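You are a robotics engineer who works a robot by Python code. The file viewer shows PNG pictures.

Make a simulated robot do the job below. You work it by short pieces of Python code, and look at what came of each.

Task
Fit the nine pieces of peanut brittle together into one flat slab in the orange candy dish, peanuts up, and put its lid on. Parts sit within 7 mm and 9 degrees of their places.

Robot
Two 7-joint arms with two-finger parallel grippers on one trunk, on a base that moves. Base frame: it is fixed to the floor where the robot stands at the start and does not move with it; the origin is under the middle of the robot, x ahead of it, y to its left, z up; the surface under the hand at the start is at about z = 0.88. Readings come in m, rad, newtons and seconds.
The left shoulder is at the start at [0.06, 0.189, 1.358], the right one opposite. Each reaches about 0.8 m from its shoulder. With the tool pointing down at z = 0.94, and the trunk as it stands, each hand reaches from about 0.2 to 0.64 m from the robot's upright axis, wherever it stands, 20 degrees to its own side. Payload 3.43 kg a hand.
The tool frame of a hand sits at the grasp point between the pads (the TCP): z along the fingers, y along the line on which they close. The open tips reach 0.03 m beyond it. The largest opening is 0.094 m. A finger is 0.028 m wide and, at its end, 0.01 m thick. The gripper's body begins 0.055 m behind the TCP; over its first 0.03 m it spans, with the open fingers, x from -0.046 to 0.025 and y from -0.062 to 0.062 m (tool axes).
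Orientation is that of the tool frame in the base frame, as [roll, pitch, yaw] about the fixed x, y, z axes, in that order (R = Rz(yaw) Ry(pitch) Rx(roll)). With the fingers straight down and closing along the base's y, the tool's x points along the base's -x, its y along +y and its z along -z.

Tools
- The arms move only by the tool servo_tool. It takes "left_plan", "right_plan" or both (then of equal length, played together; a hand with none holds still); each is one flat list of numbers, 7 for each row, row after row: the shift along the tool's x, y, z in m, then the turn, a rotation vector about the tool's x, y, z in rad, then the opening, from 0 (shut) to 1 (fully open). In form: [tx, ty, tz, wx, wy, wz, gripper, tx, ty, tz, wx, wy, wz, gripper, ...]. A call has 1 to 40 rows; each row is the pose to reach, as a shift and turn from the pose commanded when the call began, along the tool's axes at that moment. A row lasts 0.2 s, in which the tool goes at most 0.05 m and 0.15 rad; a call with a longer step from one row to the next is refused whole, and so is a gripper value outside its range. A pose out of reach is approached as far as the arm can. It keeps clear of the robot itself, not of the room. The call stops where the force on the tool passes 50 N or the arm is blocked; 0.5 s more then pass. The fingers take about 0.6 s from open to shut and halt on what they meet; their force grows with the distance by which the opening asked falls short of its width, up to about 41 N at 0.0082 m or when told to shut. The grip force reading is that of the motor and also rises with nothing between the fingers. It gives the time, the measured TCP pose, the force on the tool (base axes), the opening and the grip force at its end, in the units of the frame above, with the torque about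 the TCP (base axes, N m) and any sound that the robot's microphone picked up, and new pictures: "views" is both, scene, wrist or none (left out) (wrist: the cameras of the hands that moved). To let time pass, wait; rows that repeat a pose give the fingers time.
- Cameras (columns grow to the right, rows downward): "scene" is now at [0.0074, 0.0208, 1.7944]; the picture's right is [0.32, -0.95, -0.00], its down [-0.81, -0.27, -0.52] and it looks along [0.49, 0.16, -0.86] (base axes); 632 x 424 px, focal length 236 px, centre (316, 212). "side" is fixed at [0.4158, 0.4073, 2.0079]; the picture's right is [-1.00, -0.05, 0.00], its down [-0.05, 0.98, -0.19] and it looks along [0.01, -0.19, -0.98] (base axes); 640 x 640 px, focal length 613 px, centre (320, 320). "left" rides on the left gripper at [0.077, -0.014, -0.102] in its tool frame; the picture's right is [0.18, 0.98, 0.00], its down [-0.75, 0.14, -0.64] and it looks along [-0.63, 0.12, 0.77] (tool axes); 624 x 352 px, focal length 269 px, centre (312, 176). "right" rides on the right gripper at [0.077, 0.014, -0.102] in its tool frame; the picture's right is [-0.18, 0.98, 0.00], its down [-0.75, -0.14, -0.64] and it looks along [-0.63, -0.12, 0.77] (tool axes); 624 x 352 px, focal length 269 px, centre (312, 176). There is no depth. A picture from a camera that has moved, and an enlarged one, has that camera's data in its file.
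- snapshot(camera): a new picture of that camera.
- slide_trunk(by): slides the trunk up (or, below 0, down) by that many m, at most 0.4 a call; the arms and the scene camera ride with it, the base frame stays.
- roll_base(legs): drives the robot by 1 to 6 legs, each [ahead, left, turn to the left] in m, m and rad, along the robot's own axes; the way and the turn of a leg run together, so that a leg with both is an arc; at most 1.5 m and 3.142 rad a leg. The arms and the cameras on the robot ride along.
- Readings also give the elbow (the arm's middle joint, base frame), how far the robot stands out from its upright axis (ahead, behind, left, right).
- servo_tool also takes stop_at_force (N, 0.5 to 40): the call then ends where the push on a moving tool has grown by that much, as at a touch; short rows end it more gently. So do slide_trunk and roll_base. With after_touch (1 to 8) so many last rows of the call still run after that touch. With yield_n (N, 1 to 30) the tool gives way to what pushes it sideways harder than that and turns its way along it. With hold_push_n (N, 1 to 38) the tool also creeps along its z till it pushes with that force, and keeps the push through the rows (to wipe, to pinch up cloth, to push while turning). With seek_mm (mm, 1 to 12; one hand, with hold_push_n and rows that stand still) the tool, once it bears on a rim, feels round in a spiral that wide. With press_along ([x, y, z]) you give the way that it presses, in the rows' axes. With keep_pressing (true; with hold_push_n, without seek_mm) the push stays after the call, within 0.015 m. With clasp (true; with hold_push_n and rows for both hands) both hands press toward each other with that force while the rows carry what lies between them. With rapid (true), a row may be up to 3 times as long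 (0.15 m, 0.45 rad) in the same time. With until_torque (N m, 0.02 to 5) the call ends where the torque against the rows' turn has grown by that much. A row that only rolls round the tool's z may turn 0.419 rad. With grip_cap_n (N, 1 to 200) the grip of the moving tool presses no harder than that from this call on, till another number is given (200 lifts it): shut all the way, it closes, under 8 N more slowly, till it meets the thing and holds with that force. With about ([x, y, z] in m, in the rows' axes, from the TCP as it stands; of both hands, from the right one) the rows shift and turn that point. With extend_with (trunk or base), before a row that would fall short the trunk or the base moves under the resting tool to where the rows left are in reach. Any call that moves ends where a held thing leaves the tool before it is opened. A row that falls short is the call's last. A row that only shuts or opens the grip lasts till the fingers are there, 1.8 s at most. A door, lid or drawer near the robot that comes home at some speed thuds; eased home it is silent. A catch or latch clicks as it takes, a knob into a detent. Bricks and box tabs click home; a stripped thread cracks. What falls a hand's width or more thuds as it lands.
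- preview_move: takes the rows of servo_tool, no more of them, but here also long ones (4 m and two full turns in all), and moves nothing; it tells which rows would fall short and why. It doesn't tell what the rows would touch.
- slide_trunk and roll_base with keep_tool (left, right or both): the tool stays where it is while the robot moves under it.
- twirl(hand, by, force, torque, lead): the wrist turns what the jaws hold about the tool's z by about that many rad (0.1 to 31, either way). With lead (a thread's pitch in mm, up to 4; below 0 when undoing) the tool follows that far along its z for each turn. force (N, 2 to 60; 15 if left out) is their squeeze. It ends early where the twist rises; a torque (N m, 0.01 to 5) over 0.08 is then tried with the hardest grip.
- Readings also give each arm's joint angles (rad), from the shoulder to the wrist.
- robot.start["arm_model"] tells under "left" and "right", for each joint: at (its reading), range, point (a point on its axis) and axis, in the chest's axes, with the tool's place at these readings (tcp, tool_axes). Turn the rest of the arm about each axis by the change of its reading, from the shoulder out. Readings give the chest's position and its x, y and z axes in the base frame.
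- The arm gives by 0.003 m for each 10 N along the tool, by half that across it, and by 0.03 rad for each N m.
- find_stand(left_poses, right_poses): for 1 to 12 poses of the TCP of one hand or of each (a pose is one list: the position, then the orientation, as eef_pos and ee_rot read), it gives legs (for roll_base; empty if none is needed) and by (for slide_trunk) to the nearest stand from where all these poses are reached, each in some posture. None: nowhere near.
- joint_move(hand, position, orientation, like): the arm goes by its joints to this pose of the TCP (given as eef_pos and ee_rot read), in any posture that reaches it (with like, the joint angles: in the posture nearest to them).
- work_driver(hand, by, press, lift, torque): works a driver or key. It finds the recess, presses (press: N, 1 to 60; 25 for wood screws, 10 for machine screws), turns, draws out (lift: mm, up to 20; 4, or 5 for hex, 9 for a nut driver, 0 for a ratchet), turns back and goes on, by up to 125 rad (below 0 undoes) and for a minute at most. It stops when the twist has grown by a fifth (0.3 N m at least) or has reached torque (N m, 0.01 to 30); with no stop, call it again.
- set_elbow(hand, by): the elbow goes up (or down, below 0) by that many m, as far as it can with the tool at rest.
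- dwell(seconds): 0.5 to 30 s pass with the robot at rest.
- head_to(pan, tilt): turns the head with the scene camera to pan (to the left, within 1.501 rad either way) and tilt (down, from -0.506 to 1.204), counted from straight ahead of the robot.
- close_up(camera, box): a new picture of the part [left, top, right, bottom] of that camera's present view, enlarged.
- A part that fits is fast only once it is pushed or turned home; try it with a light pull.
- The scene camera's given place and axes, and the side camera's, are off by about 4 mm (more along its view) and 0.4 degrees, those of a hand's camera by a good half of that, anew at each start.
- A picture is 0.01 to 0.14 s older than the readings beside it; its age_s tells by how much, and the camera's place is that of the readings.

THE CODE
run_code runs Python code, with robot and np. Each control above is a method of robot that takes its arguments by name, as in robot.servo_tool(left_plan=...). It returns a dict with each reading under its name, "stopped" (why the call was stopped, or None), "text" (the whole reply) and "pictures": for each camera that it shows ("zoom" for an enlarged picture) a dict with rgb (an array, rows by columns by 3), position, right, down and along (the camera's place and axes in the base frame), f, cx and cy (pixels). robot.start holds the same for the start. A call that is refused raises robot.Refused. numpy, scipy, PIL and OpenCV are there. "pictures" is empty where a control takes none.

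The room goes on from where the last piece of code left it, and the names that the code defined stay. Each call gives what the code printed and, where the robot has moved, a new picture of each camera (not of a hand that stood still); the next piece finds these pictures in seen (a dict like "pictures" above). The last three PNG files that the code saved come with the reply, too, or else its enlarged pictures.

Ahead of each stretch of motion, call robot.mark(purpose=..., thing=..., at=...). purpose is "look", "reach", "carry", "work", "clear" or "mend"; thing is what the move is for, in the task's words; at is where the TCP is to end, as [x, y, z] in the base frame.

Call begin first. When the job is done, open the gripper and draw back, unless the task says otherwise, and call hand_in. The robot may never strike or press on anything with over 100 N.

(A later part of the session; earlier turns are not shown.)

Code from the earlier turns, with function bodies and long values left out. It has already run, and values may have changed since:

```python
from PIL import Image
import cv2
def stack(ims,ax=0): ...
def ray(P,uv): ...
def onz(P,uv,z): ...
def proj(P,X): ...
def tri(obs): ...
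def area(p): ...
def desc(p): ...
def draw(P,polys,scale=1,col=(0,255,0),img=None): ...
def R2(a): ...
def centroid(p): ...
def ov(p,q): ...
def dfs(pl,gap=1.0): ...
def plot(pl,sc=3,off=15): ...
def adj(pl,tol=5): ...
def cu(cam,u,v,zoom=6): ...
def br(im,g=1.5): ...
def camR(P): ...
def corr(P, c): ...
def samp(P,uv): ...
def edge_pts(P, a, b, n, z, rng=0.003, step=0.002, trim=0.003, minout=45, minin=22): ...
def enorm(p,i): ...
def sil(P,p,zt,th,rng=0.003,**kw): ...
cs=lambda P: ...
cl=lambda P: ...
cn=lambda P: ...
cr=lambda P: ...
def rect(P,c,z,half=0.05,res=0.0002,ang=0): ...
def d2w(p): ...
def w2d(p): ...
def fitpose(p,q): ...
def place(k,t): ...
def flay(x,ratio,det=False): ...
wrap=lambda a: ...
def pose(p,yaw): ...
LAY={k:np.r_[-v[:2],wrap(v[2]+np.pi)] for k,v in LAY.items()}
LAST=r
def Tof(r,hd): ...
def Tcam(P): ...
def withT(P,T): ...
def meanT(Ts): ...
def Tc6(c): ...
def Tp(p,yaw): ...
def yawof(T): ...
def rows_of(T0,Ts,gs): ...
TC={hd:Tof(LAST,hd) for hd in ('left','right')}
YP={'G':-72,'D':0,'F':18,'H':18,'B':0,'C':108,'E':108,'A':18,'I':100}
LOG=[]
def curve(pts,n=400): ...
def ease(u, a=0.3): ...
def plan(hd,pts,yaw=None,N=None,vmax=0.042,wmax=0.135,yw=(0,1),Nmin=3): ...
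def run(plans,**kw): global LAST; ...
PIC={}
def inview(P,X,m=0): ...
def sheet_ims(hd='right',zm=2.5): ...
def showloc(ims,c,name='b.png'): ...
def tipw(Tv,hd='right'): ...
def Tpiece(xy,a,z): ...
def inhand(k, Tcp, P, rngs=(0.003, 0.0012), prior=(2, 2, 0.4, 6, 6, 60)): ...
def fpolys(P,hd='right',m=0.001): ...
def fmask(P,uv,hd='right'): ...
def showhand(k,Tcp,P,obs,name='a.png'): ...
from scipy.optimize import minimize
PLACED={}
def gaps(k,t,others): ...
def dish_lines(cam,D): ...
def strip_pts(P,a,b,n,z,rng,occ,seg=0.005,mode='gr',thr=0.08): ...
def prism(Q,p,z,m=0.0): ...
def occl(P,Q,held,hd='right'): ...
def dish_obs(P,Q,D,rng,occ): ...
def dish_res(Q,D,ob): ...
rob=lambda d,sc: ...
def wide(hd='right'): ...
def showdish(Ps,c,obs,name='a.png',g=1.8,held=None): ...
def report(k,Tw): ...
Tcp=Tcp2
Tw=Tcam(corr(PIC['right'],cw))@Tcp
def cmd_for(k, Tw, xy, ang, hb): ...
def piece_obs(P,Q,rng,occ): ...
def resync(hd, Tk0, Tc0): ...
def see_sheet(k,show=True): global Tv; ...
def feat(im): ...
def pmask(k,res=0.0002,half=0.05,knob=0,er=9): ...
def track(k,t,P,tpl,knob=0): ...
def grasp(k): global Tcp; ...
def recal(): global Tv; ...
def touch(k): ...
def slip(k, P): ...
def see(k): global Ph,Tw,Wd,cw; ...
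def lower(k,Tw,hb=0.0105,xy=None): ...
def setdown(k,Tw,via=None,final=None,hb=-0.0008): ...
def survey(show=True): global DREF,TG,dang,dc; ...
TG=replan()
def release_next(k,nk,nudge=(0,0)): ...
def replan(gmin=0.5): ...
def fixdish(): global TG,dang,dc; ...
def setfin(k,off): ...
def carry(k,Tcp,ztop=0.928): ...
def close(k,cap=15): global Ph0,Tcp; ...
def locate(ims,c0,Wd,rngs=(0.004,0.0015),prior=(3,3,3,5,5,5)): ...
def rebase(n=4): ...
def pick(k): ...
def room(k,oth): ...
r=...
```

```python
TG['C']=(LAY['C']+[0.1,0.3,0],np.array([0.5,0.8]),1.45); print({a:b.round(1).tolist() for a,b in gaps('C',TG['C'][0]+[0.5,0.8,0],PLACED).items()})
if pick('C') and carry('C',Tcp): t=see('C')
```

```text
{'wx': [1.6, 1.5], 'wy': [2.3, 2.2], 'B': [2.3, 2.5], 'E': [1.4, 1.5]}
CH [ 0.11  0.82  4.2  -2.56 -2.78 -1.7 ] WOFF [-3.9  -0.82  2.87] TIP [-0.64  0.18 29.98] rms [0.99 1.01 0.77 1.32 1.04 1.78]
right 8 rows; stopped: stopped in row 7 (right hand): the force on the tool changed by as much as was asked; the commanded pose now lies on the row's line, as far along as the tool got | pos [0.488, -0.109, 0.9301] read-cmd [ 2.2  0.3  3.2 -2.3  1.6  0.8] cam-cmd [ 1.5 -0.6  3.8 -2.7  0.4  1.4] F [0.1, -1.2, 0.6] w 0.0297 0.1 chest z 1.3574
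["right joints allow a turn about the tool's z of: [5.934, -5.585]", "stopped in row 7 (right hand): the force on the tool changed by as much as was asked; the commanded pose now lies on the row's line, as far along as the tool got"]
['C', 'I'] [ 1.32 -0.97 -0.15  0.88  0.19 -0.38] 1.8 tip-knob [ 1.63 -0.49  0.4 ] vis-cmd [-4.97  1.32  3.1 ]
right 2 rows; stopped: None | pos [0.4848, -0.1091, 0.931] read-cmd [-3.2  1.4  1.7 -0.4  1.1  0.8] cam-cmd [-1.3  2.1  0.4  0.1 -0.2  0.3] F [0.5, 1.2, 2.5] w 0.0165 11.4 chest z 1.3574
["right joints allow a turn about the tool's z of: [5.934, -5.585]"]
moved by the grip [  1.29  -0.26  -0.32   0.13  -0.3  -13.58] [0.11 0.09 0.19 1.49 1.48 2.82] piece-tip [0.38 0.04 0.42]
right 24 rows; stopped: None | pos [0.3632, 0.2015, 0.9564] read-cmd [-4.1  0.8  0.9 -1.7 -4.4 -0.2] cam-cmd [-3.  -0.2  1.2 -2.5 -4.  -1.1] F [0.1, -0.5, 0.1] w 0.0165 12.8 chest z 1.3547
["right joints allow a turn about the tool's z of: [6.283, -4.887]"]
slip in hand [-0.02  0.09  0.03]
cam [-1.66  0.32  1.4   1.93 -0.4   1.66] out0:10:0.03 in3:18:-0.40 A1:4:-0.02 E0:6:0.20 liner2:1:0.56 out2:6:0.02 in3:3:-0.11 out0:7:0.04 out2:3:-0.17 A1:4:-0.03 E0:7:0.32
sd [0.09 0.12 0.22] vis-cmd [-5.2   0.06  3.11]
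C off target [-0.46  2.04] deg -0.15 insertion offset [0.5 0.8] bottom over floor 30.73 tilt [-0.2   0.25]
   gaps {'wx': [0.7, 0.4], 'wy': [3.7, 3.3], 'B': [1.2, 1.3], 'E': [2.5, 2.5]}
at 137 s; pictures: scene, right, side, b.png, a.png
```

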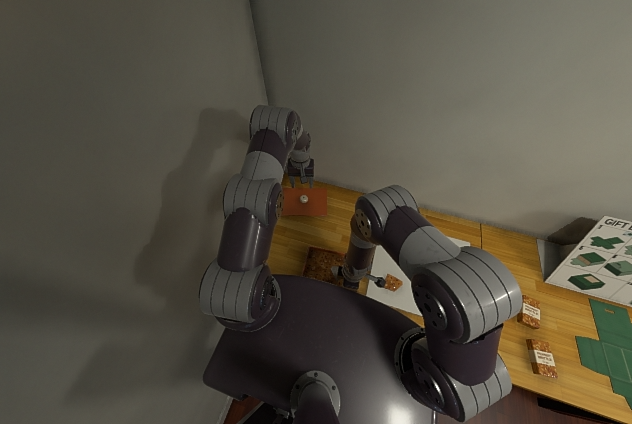

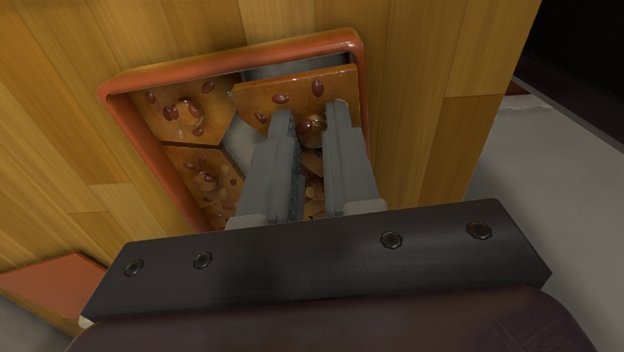

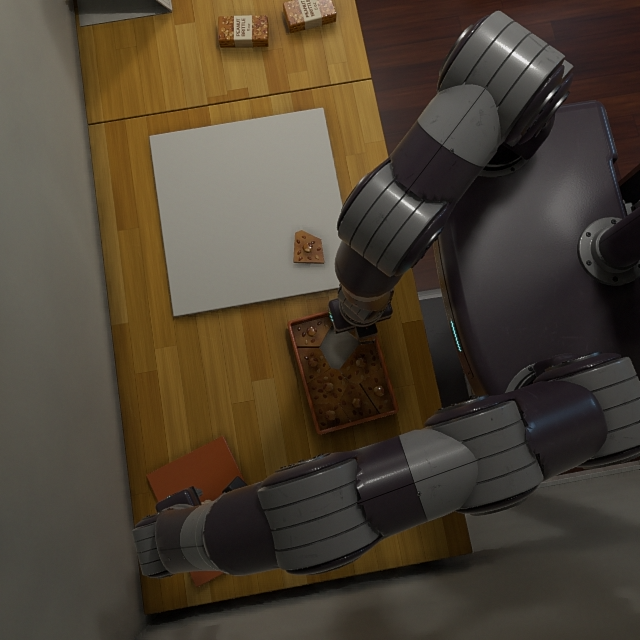

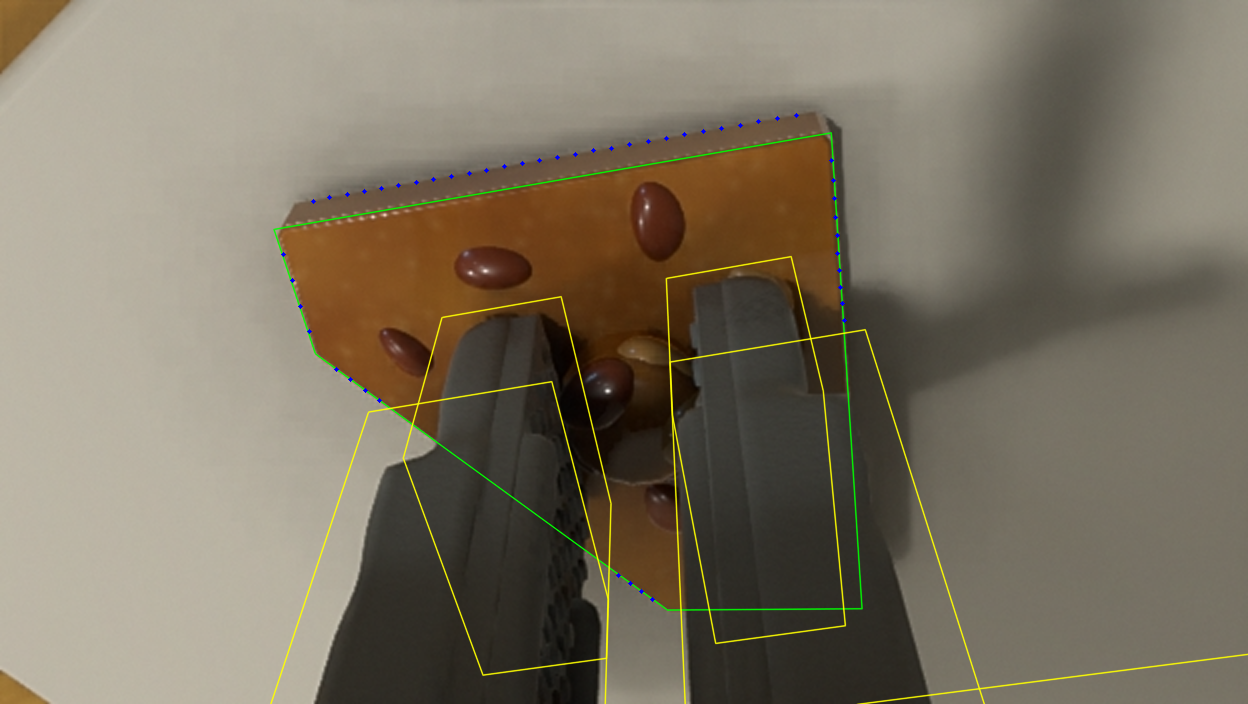

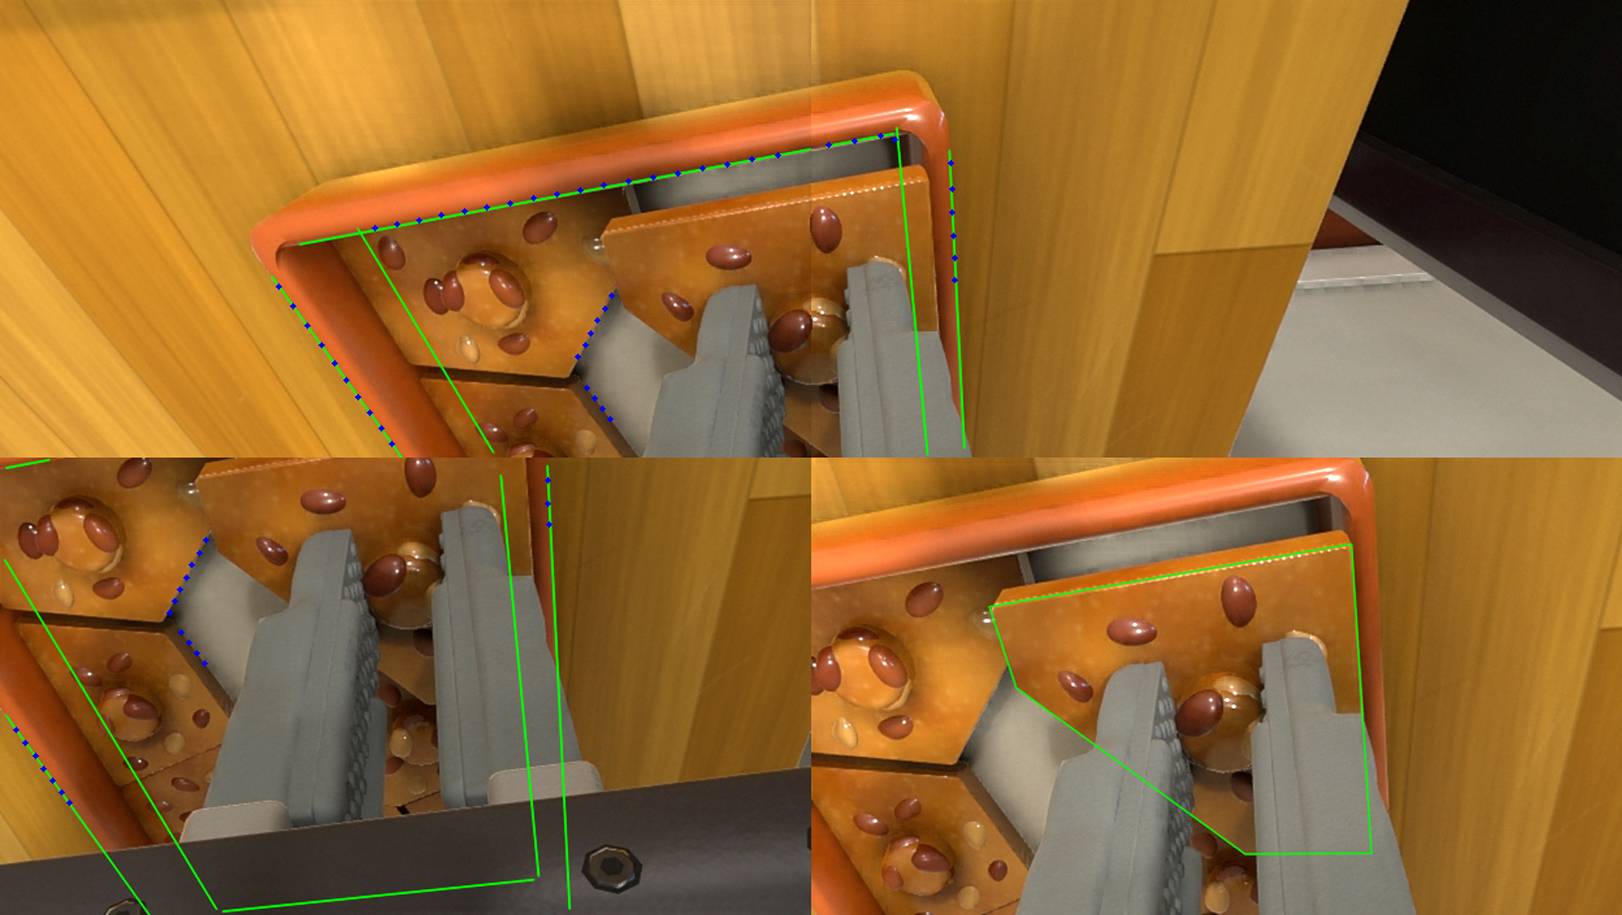

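```python
r=lower('C',Tw,0.011,xy=TG['C'][0][:2]+[0.8,0.8]); t=see('C')
g=gaps('C',t,PLACED)
if not r['stopped'] and min(g['E'].min(),g['B'].min())>0.9 and min(g['wx'].min(),g['wy'].min())>0.4:
    r=setdown('C',Tw,via=(t[:2]*2+TG['C'][0][:2])/3,hb=-0.0005); t=see('C')
```

```text
right 5 rows; stopped: None | pos [0.3653, 0.2023, 0.9362] read-cmd [-3.6  2.3  0.4 -1.7 -4.4 -2.9] cam-cmd [-3.4  1.6  0.1 -3.6 -5.  -2.3] F [0.6, -0.3, 0.9] w 0.0165 12.3 chest z 1.3547
["right joints allow a turn about the tool's z of: [6.283, -4.887]"]
slip in hand [-0.03  0.1   0.02]
cam [-1.53  0.13 -0.57 -0.02 -0.45  0.62] out0:7:0.09 in3:10:-0.06 A1:2:0.05 E0:8:0.43 out2:7:0.02 out0:1:-0.04 out2:5:-0.27 in3:6:-0.04 A1:4:0.05 E0:8:0.47
sd [0.08 0.13 0.21] vis-cmd [-5.51  0.63  3.48]
C off target [0.69 1.44] deg -0.03 insertion offset [0.5 0.8] bottom over floor 11.37 tilt [-0.28  0.2 ]
   gaps {'wx': [1.8, 1.6], 'wy': [3.0, 2.8], 'B': [1.6, 1.8], 'E': [1.3, 1.3]}
right 5 rows; stopped: None | pos [0.3665, 0.2003, 0.9241] read-cmd [-2.2  1.9  0.2 -1.7 -4.4 -3.3] cam-cmd [-3.1  3.  -0.2 -1.5 -4.9 -3.9] F [0.3, 0.8, 0.1] w 0.0165 11.9 chest z 1.3547
["right joints allow a turn about the tool's z of: [6.283, -4.887]"]
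slip in hand [ 0.04  0.1  -0.03]
cam [-1.56 -0.08 -1.42  0.95 -0.9   0.02] out0:4:0.05 in3:10:-0.07 E0:9:0.41 out2:7:-0.21 out2:7:-0.23 in3:6:-0.05 B0:1:-0.13 A1:4:0.05 E0:9:0.39
sd [0.07 0.13 0.19] vis-cmd [-5.01  1.3   3.65]
C off target [0.68 0.48] deg -0.08 insertion offset [0.5 0.8] bottom over floor -0.32 tilt [-0.32  0.13]
   gaps {'wx': [1.8, 1.6], 'wy': [2.1, 1.8], 'B': [2.5, 2.7], 'E': [1.3, 1.3]}
at 140 s; pictures: scene, right, side, a.png
```

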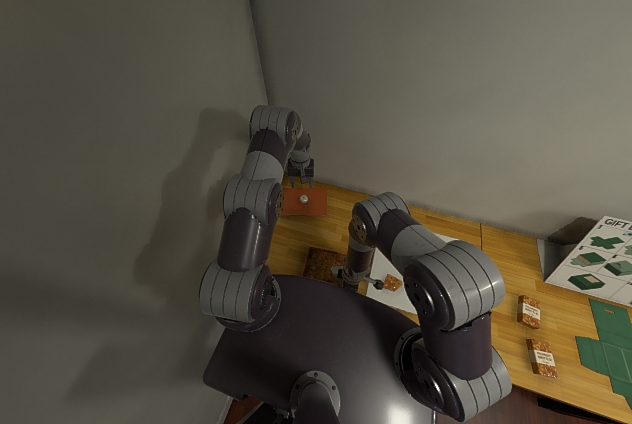

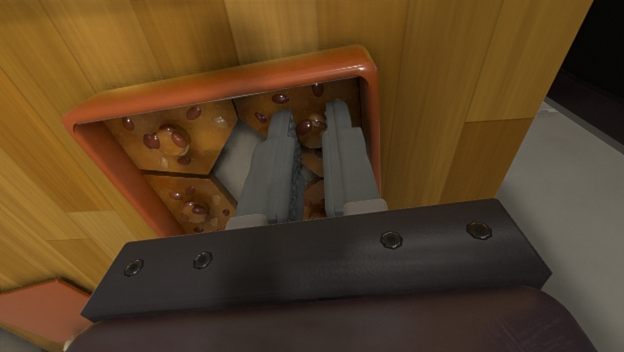

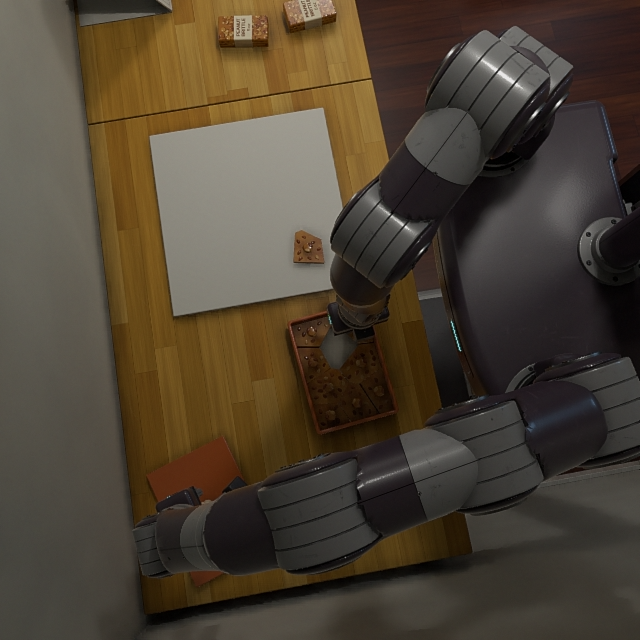

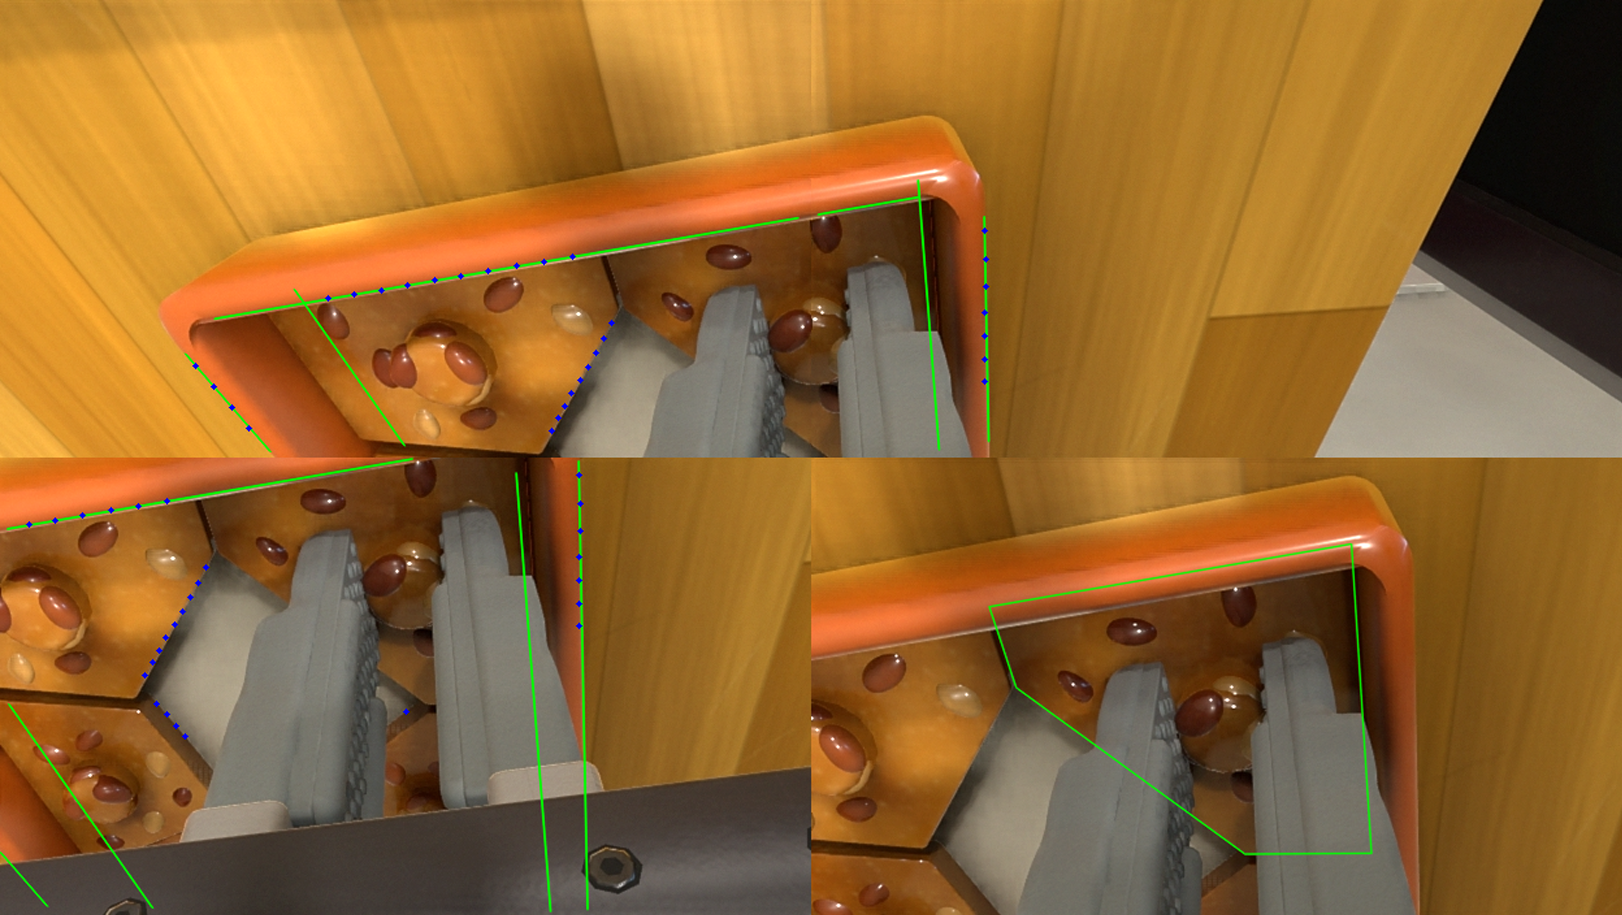

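```python
rebase(); YP['I']=150
if release_next('C','I',(-0.8,-0.5)): see_sheet('I',False); survey(); fixdish(); print(room('I',PLACED))
```

```text
rebase [-2.9901  1.6221  0.5934]
right 1 rows; stopped: None | pos [0.3644, 0.1988, 0.9246] read-cmd [-0.7 -0.5  0.1 -1.7 -4.4 -3.3] cam-cmd [ 2.  -1.  -0.6 -0.9 -6.  -5.6] F [1.0, -0.4, -0.7] w 0.0165 11.9 chest z 1.3546
["right joints allow a turn about the tool's z of: [6.283, -4.887]"]
right 1 rows; stopped: None | pos [0.3653, 0.1978, 0.9249] read-cmd [ 0.2 -1.5  0.4 -1.7 -4.4 -3.3] cam-cmd [ 1.3 -1.2 -0.1 -2.8 -4.9 -4.9] F [-0.7, 0.1, 0.1] w 0.0239 0.0 chest z 1.3547
["right joints allow a turn about the tool's z of: [6.283, -4.887]"]
right 20 rows; stopped: None | pos [0.4584, 0.0586, 0.9506] read-cmd [ 0.3 -1.3  0.8  0.8 -1.9 -1.3] cam-cmd [-0.2 -0.5  0.1 -0.2 -1.4 -3.7] F [-0.4, 0.0, 0.2] w 0.0298 0.1 chest z 1.3569
["right joints allow a turn about the tool's z of: [5.585, -5.934]"]
['I'] [ 0.18  0.11  0.14  0.12 -0.11  0.29] 0.5 tip-knob [ 0.06 -0.31 20.08] vis-cmd [-3.88 -1.12  2.96]
dish moved since start [-0.04  0.26] 0.01
  G change [-0.03 -0.27  0.01] off even layout [0.56 0.51 0.15]
  D change [-0.03 -0.25 -0.01] off even layout [ 1.28  0.52 -0.04]
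  F change [-0.1  -0.15 -0.02] off even layout [-0.46  0.69 -0.18]
  H change [-0.   -0.27  0.03] off even layout [0.91 1.6  0.13]
  B change [-0.05 -0.25 -0.  ] off even layout [ 0.41  1.79 -0.23]
  A change [-0.01 -0.25  0.02] off even layout [0.89 2.99 0.06]
  E change [ 0.01 -0.3  -0.02] off even layout [ 0.87  0.07 -0.14]
 texture [-0.66 -1.37  0.28]
  C change [-0.66 -1.37  0.28] off even layout [-0.68 -1.09  0.2 ]
  gaps C {'wx': [0.2, 0.3], 'wy': [0.1, 0.1], 'B': [4.4, 4.7], 'E': [2.5, 2.6]}
  plan {'I': 2.21}
I [-0.1  0.2] [-0.1  0.2] 2.21
[-0.0787  0.6012 -0.2633  2.2814]
at 146 s; pictures: scene, right, side, c.png
```

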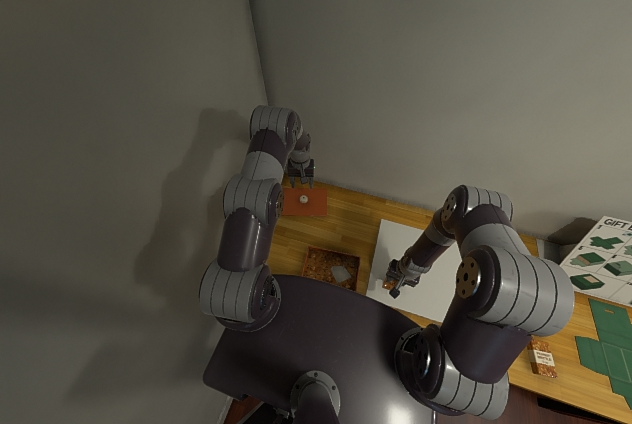

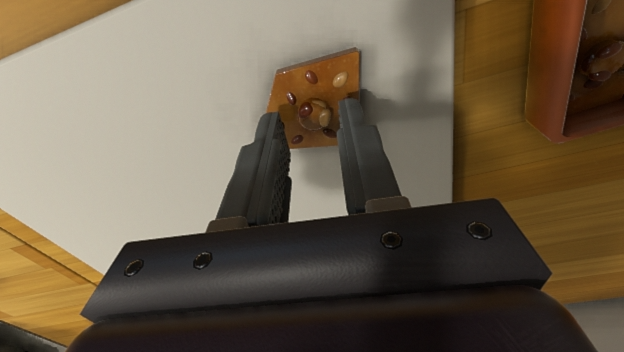

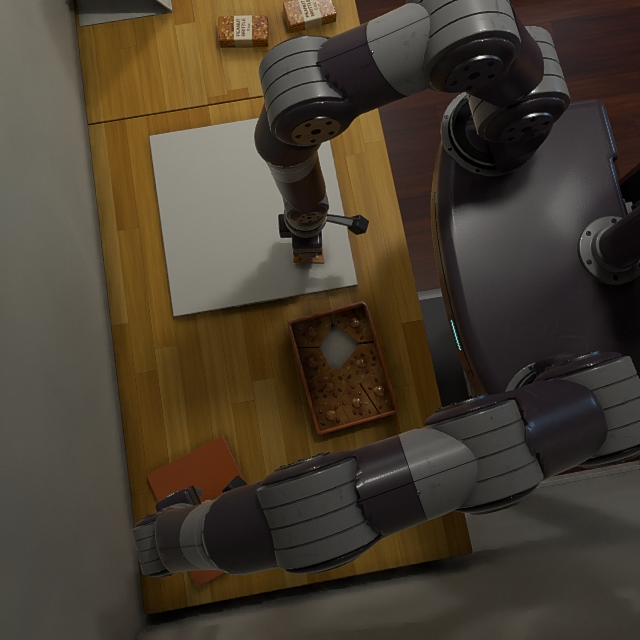

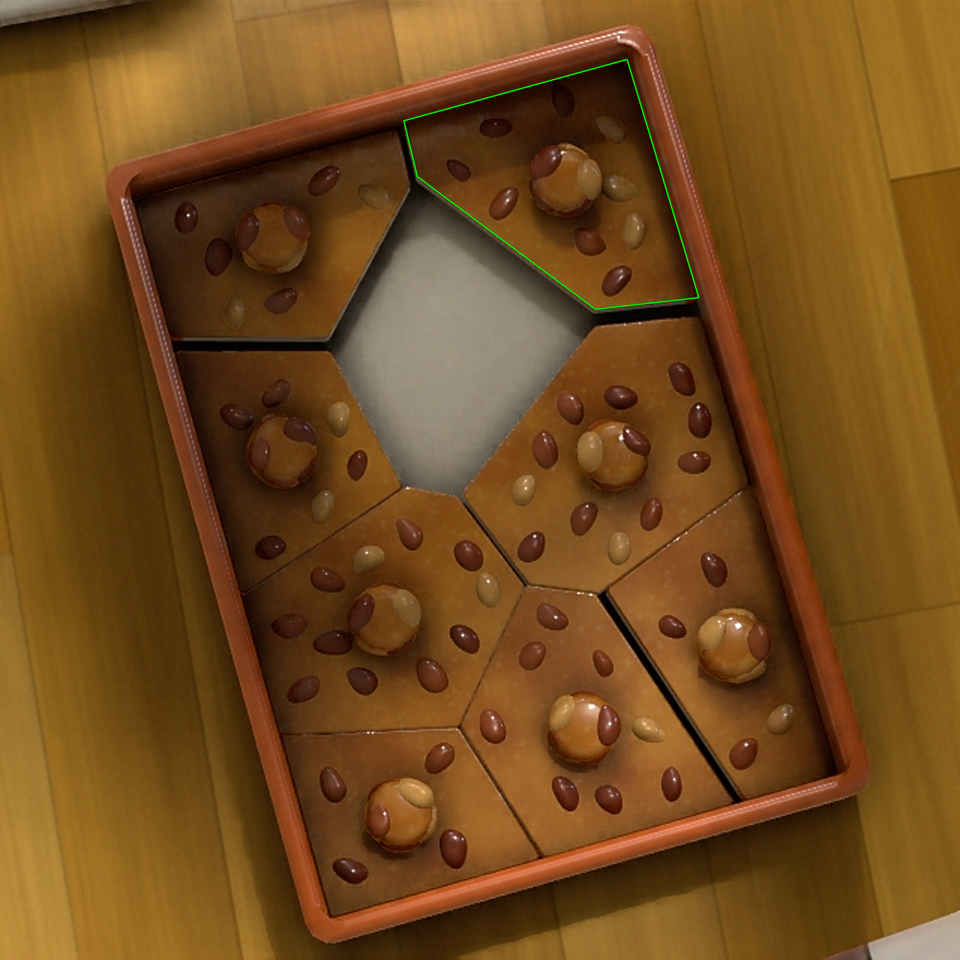

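```python
TG['I']=(LAY['I']+[0.3,1.0,-0.003],np.array([-0.4,-0.5]),2.2)
if pick('I') and carry('I',Tcp,0.924): t=see('I')
```

```text
CH [-0.05  0.66  4.12 -2.47 -2.82 -1.65] WOFF [-3.68 -0.63  2.91] TIP [-0.42  0.06 30.02] rms [0.99 1.01 0.76 1.28 0.99 1.69]
right 8 rows; stopped: stopped in row 7 (right hand): the force on the tool changed by as much as was asked; the commanded pose now lies on the row's line, as far along as the tool got | pos [0.4589, 0.059, 0.9296] read-cmd [ 0.9 -1.2  2.4  0.6  0.1  0.7] cam-cmd [ 1.1 -1.8  2.8 -1.7 -1.6 -1.6] F [-0.2, -0.3, 0.1] w 0.0298 0.1 chest z 1.3569
["right joints allow a turn about the tool's z of: [5.585, -5.934]", "stopped in row 7 (right hand): the force on the tool changed by as much as was asked; the commanded pose now lies on the row's line, as far along as the tool got"]
['I'] [ 1.31  0.01 -0.36  0.23  0.21  0.29] 1.0 tip-knob [ 1.   -0.19  0.51] vis-cmd [-3.96  0.27  3.31]
right 2 rows; stopped: None | pos [0.4576, 0.0581, 0.9298] read-cmd [-1.7 -0.7  0.6  0.6  0.1  0.7] cam-cmd [-1.4 -0.3  0.3 -1.9 -0.4 -2.9] F [-0.5, -0.1, 3.2] w 0.0167 12.4 chest z 1.357
["right joints allow a turn about the tool's z of: [5.585, -5.934]"]
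moved by the grip [ 0.63  0.09 -0.24  0.    0.06 -5.17] [0.11 0.08 0.19 1.5  1.48 4.18] piece-tip [0.34 0.04 0.34]
right 28 rows; stopped: None | pos [0.3938, 0.2422, 0.9521] read-cmd [-1.3  0.1  0.6  2.1 -3.5  2.3] cam-cmd [ 0.1  0.1  1.2  2.1 -3.3  1.3] F [0.7, 0.0, -0.1] w 0.0167 12.2 chest z 1.3574
["right joints allow a turn about the tool's z of: [6.283, -4.189]"]
slip in hand [-0.08  0.09 -0.16]
cam [ 0.96 -0.94  0.08 -0.27 -0.55 -0.37] out0:21:-0.08 A1:9:-0.04 E0:4:-0.00 out2:11:0.11 E0:4:-0.27 C4:1:0.81 out0:1:-0.07 out2:11:0.07 A1:7:-0.07
sd [0.09 0.16 0.16] vis-cmd [-3.62 -1.57  3.43]
I off target [-0.63 -1.41] deg 0.07 insertion offset [-0.4 -0.5] bottom over floor 27.01 tilt [-0.16 -0.06]
   gaps {'A': [3.4, 3.2], 'B': [2.9, 3.0], 'C': [1.8, 1.6], 'E': [1.8, 1.8], 'H': [3.8, 3.8]}
at 155 s; pictures: scene, right, side, b.png, a.png
```

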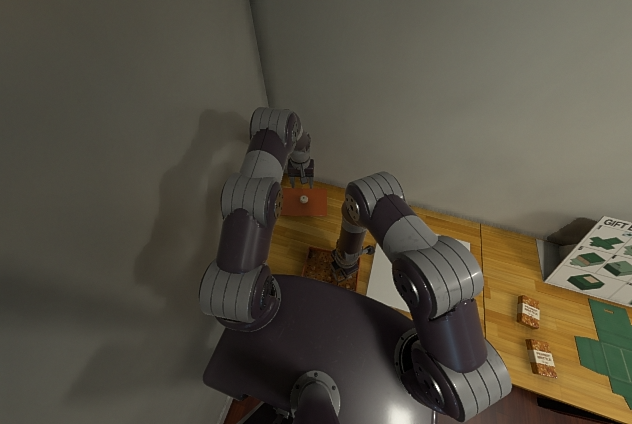

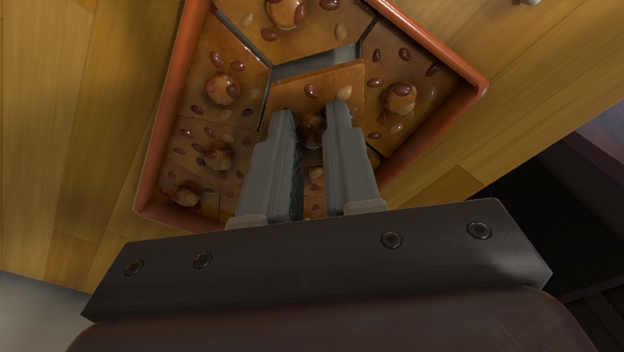

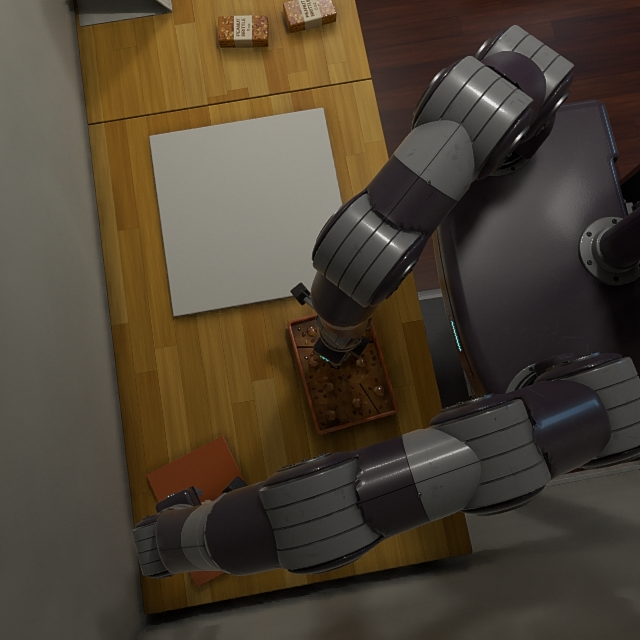

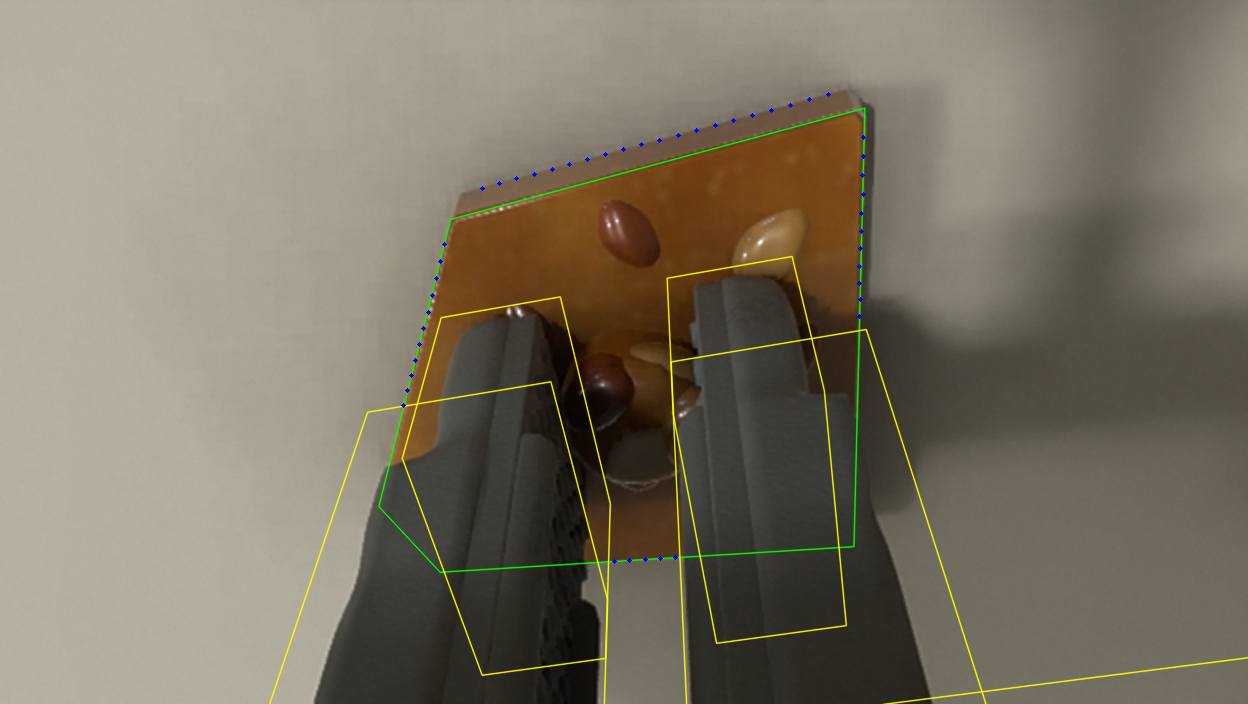

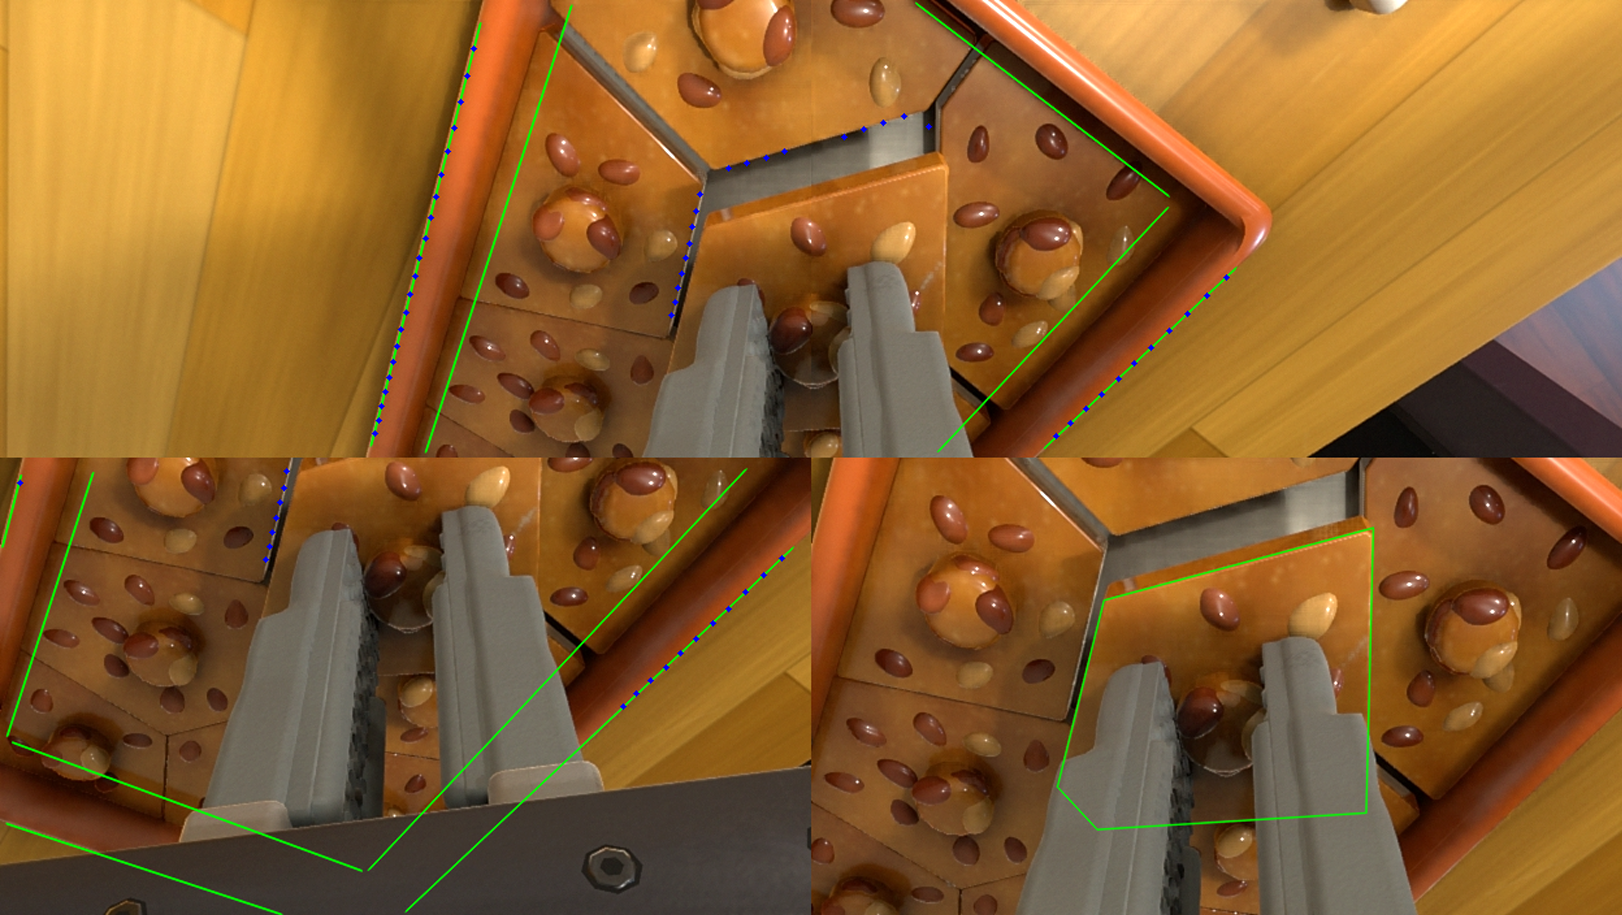

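```python
k='I'; tt,o,_=TG[k]
Ts=[Tp(*cmd_for(k,Tw,xy,tt[2],h)) for xy,h in ((tt[:2]+o,0.023),(tt[:2]+o,0.017),(tt[:2]+o,0.011),(tt[:2]+o,0.0085),(tt[:2]+o,0.006),(tt[:2]+o/2,0.0035),(tt[:2],0.0012),(tt[:2],-0.0008))]
Tk0,Tc0=LOG[-1][3],TC['right'].copy()
r=run({'right':(Ts,[0.0]*len(Ts))},stop_at_force=3.5)
if r['stopped']: resync('right',Tk0,Tc0)
t=see('I')
```

```text
right 8 rows; stopped: stopped in row 8 (right hand): the force on the tool changed by as much as was asked; the commanded pose now lies on the row's line, as far along as the tool got | pos [0.3928, 0.2436, 0.9241] read-cmd [-2.4 -0.   0.5  2.1 -3.5  1.6] cam-cmd [-0.7  1.6  0.1  3.4 -3.9  1.3] F [-0.3, -0.4, -0.1] w 0.0167 12.1 chest z 1.3573
["right joints allow a turn about the tool's z of: [6.283, -4.189]", "stopped in row 8 (right hand): the force on the tool changed by as much as was asked; the commanded pose now lies on the row's line, as far along as the tool got"]
slip in hand [-0.07  0.01 -0.35]
cam [ 0.    0.65 -0.2  -0.23  0.23 -0.06] out0:17:-0.01 out2:7:-0.00 C4:8:-0.02 out2:3:0.01 C4:4:0.02
sd [0.13 0.15 0.15] vis-cmd [-3.84 -0.22  4.66]
I off target [-0.02  2.98] deg 0.01 insertion offset [-0.4 -0.5] bottom over floor -0.63 tilt [-0.17 -0.09]
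   gaps {'A': [1.9, 1.6], 'B': [-0.3, -0.2], 'C': [5.0, 4.7], 'E': [4.4, 4.4], 'H': [-0.4, -0.4]}
at 158 s; pictures: scene, right, side, a.png
```

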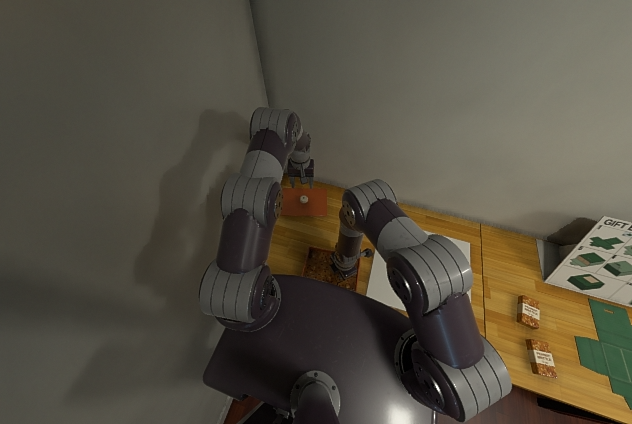

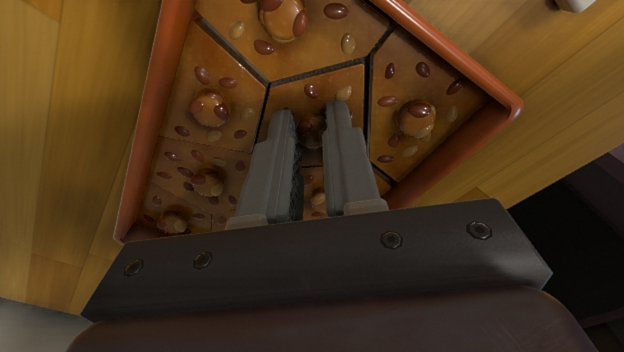

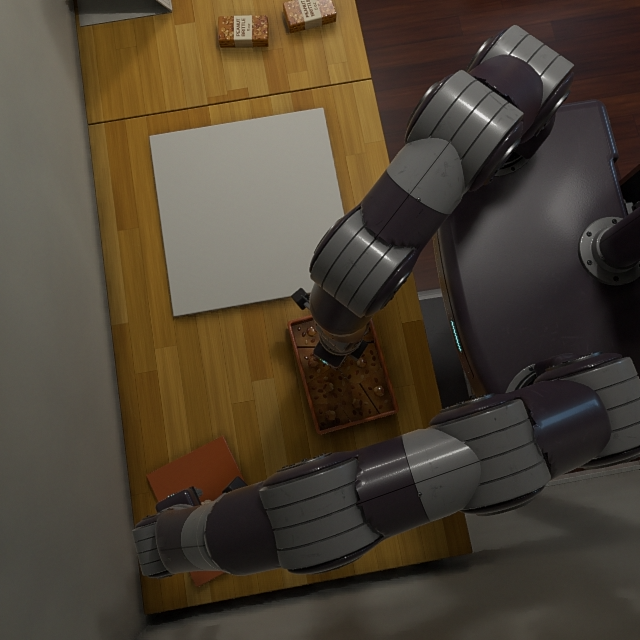

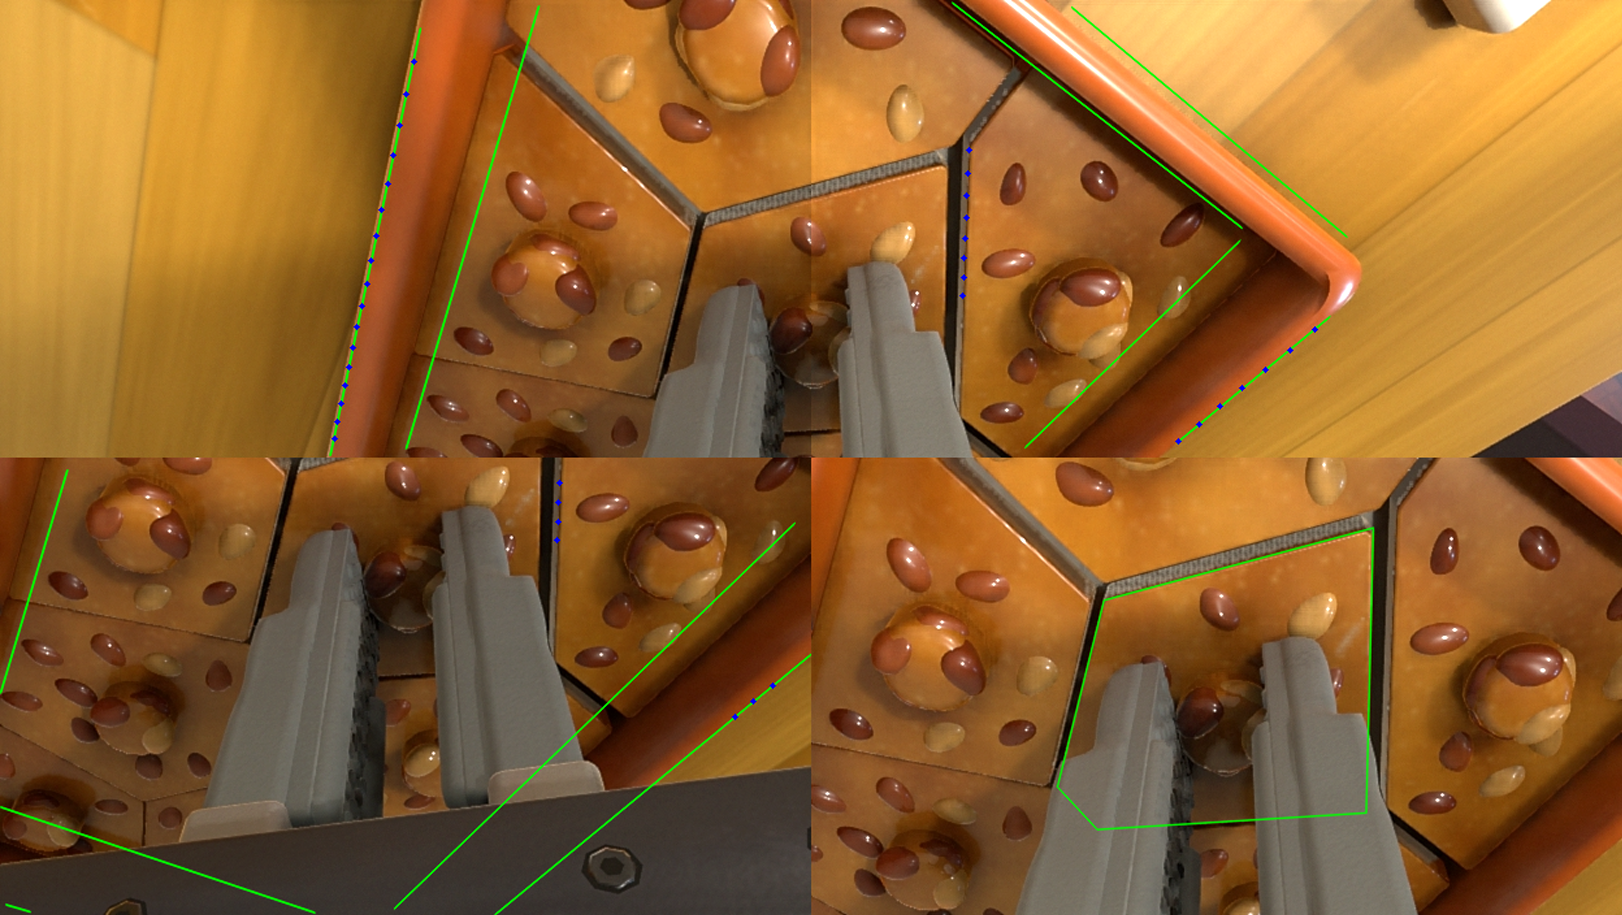

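```python
PIC['left']=robot.snapshot(camera='left')['pictures']['left']
L1=cu('left',310,100,3.5); L2=cu('left',318,75,2.2)
u,v=proj(seen['scene'],[0.6025,0.539,0.9]); L3=cu('scene',u,v,10); L4=cu('scene',u,v,30)
Image.fromarray(br(cv2.resize(L1['rgb'],None,fx=3,fy=3,interpolation=cv2.INTER_CUBIC),1.8)).save('a.png')
Image.fromarray(br(cv2.resize(L2['rgb'],None,fx=2,fy=2,interpolation=cv2.INTER_CUBIC),1.8)).save('b.png')
Image.fromarray(br(np.hstack([L3['rgb'],L4['rgb']]),1.8)).save('c.png')
print(LAST['left_eef_pos'],LAST['left_width'])
```

```text
[0.5928, 0.5371, 1.0512] 0.0608
at 158 s; pictures: a.png, b.png, c.png
```

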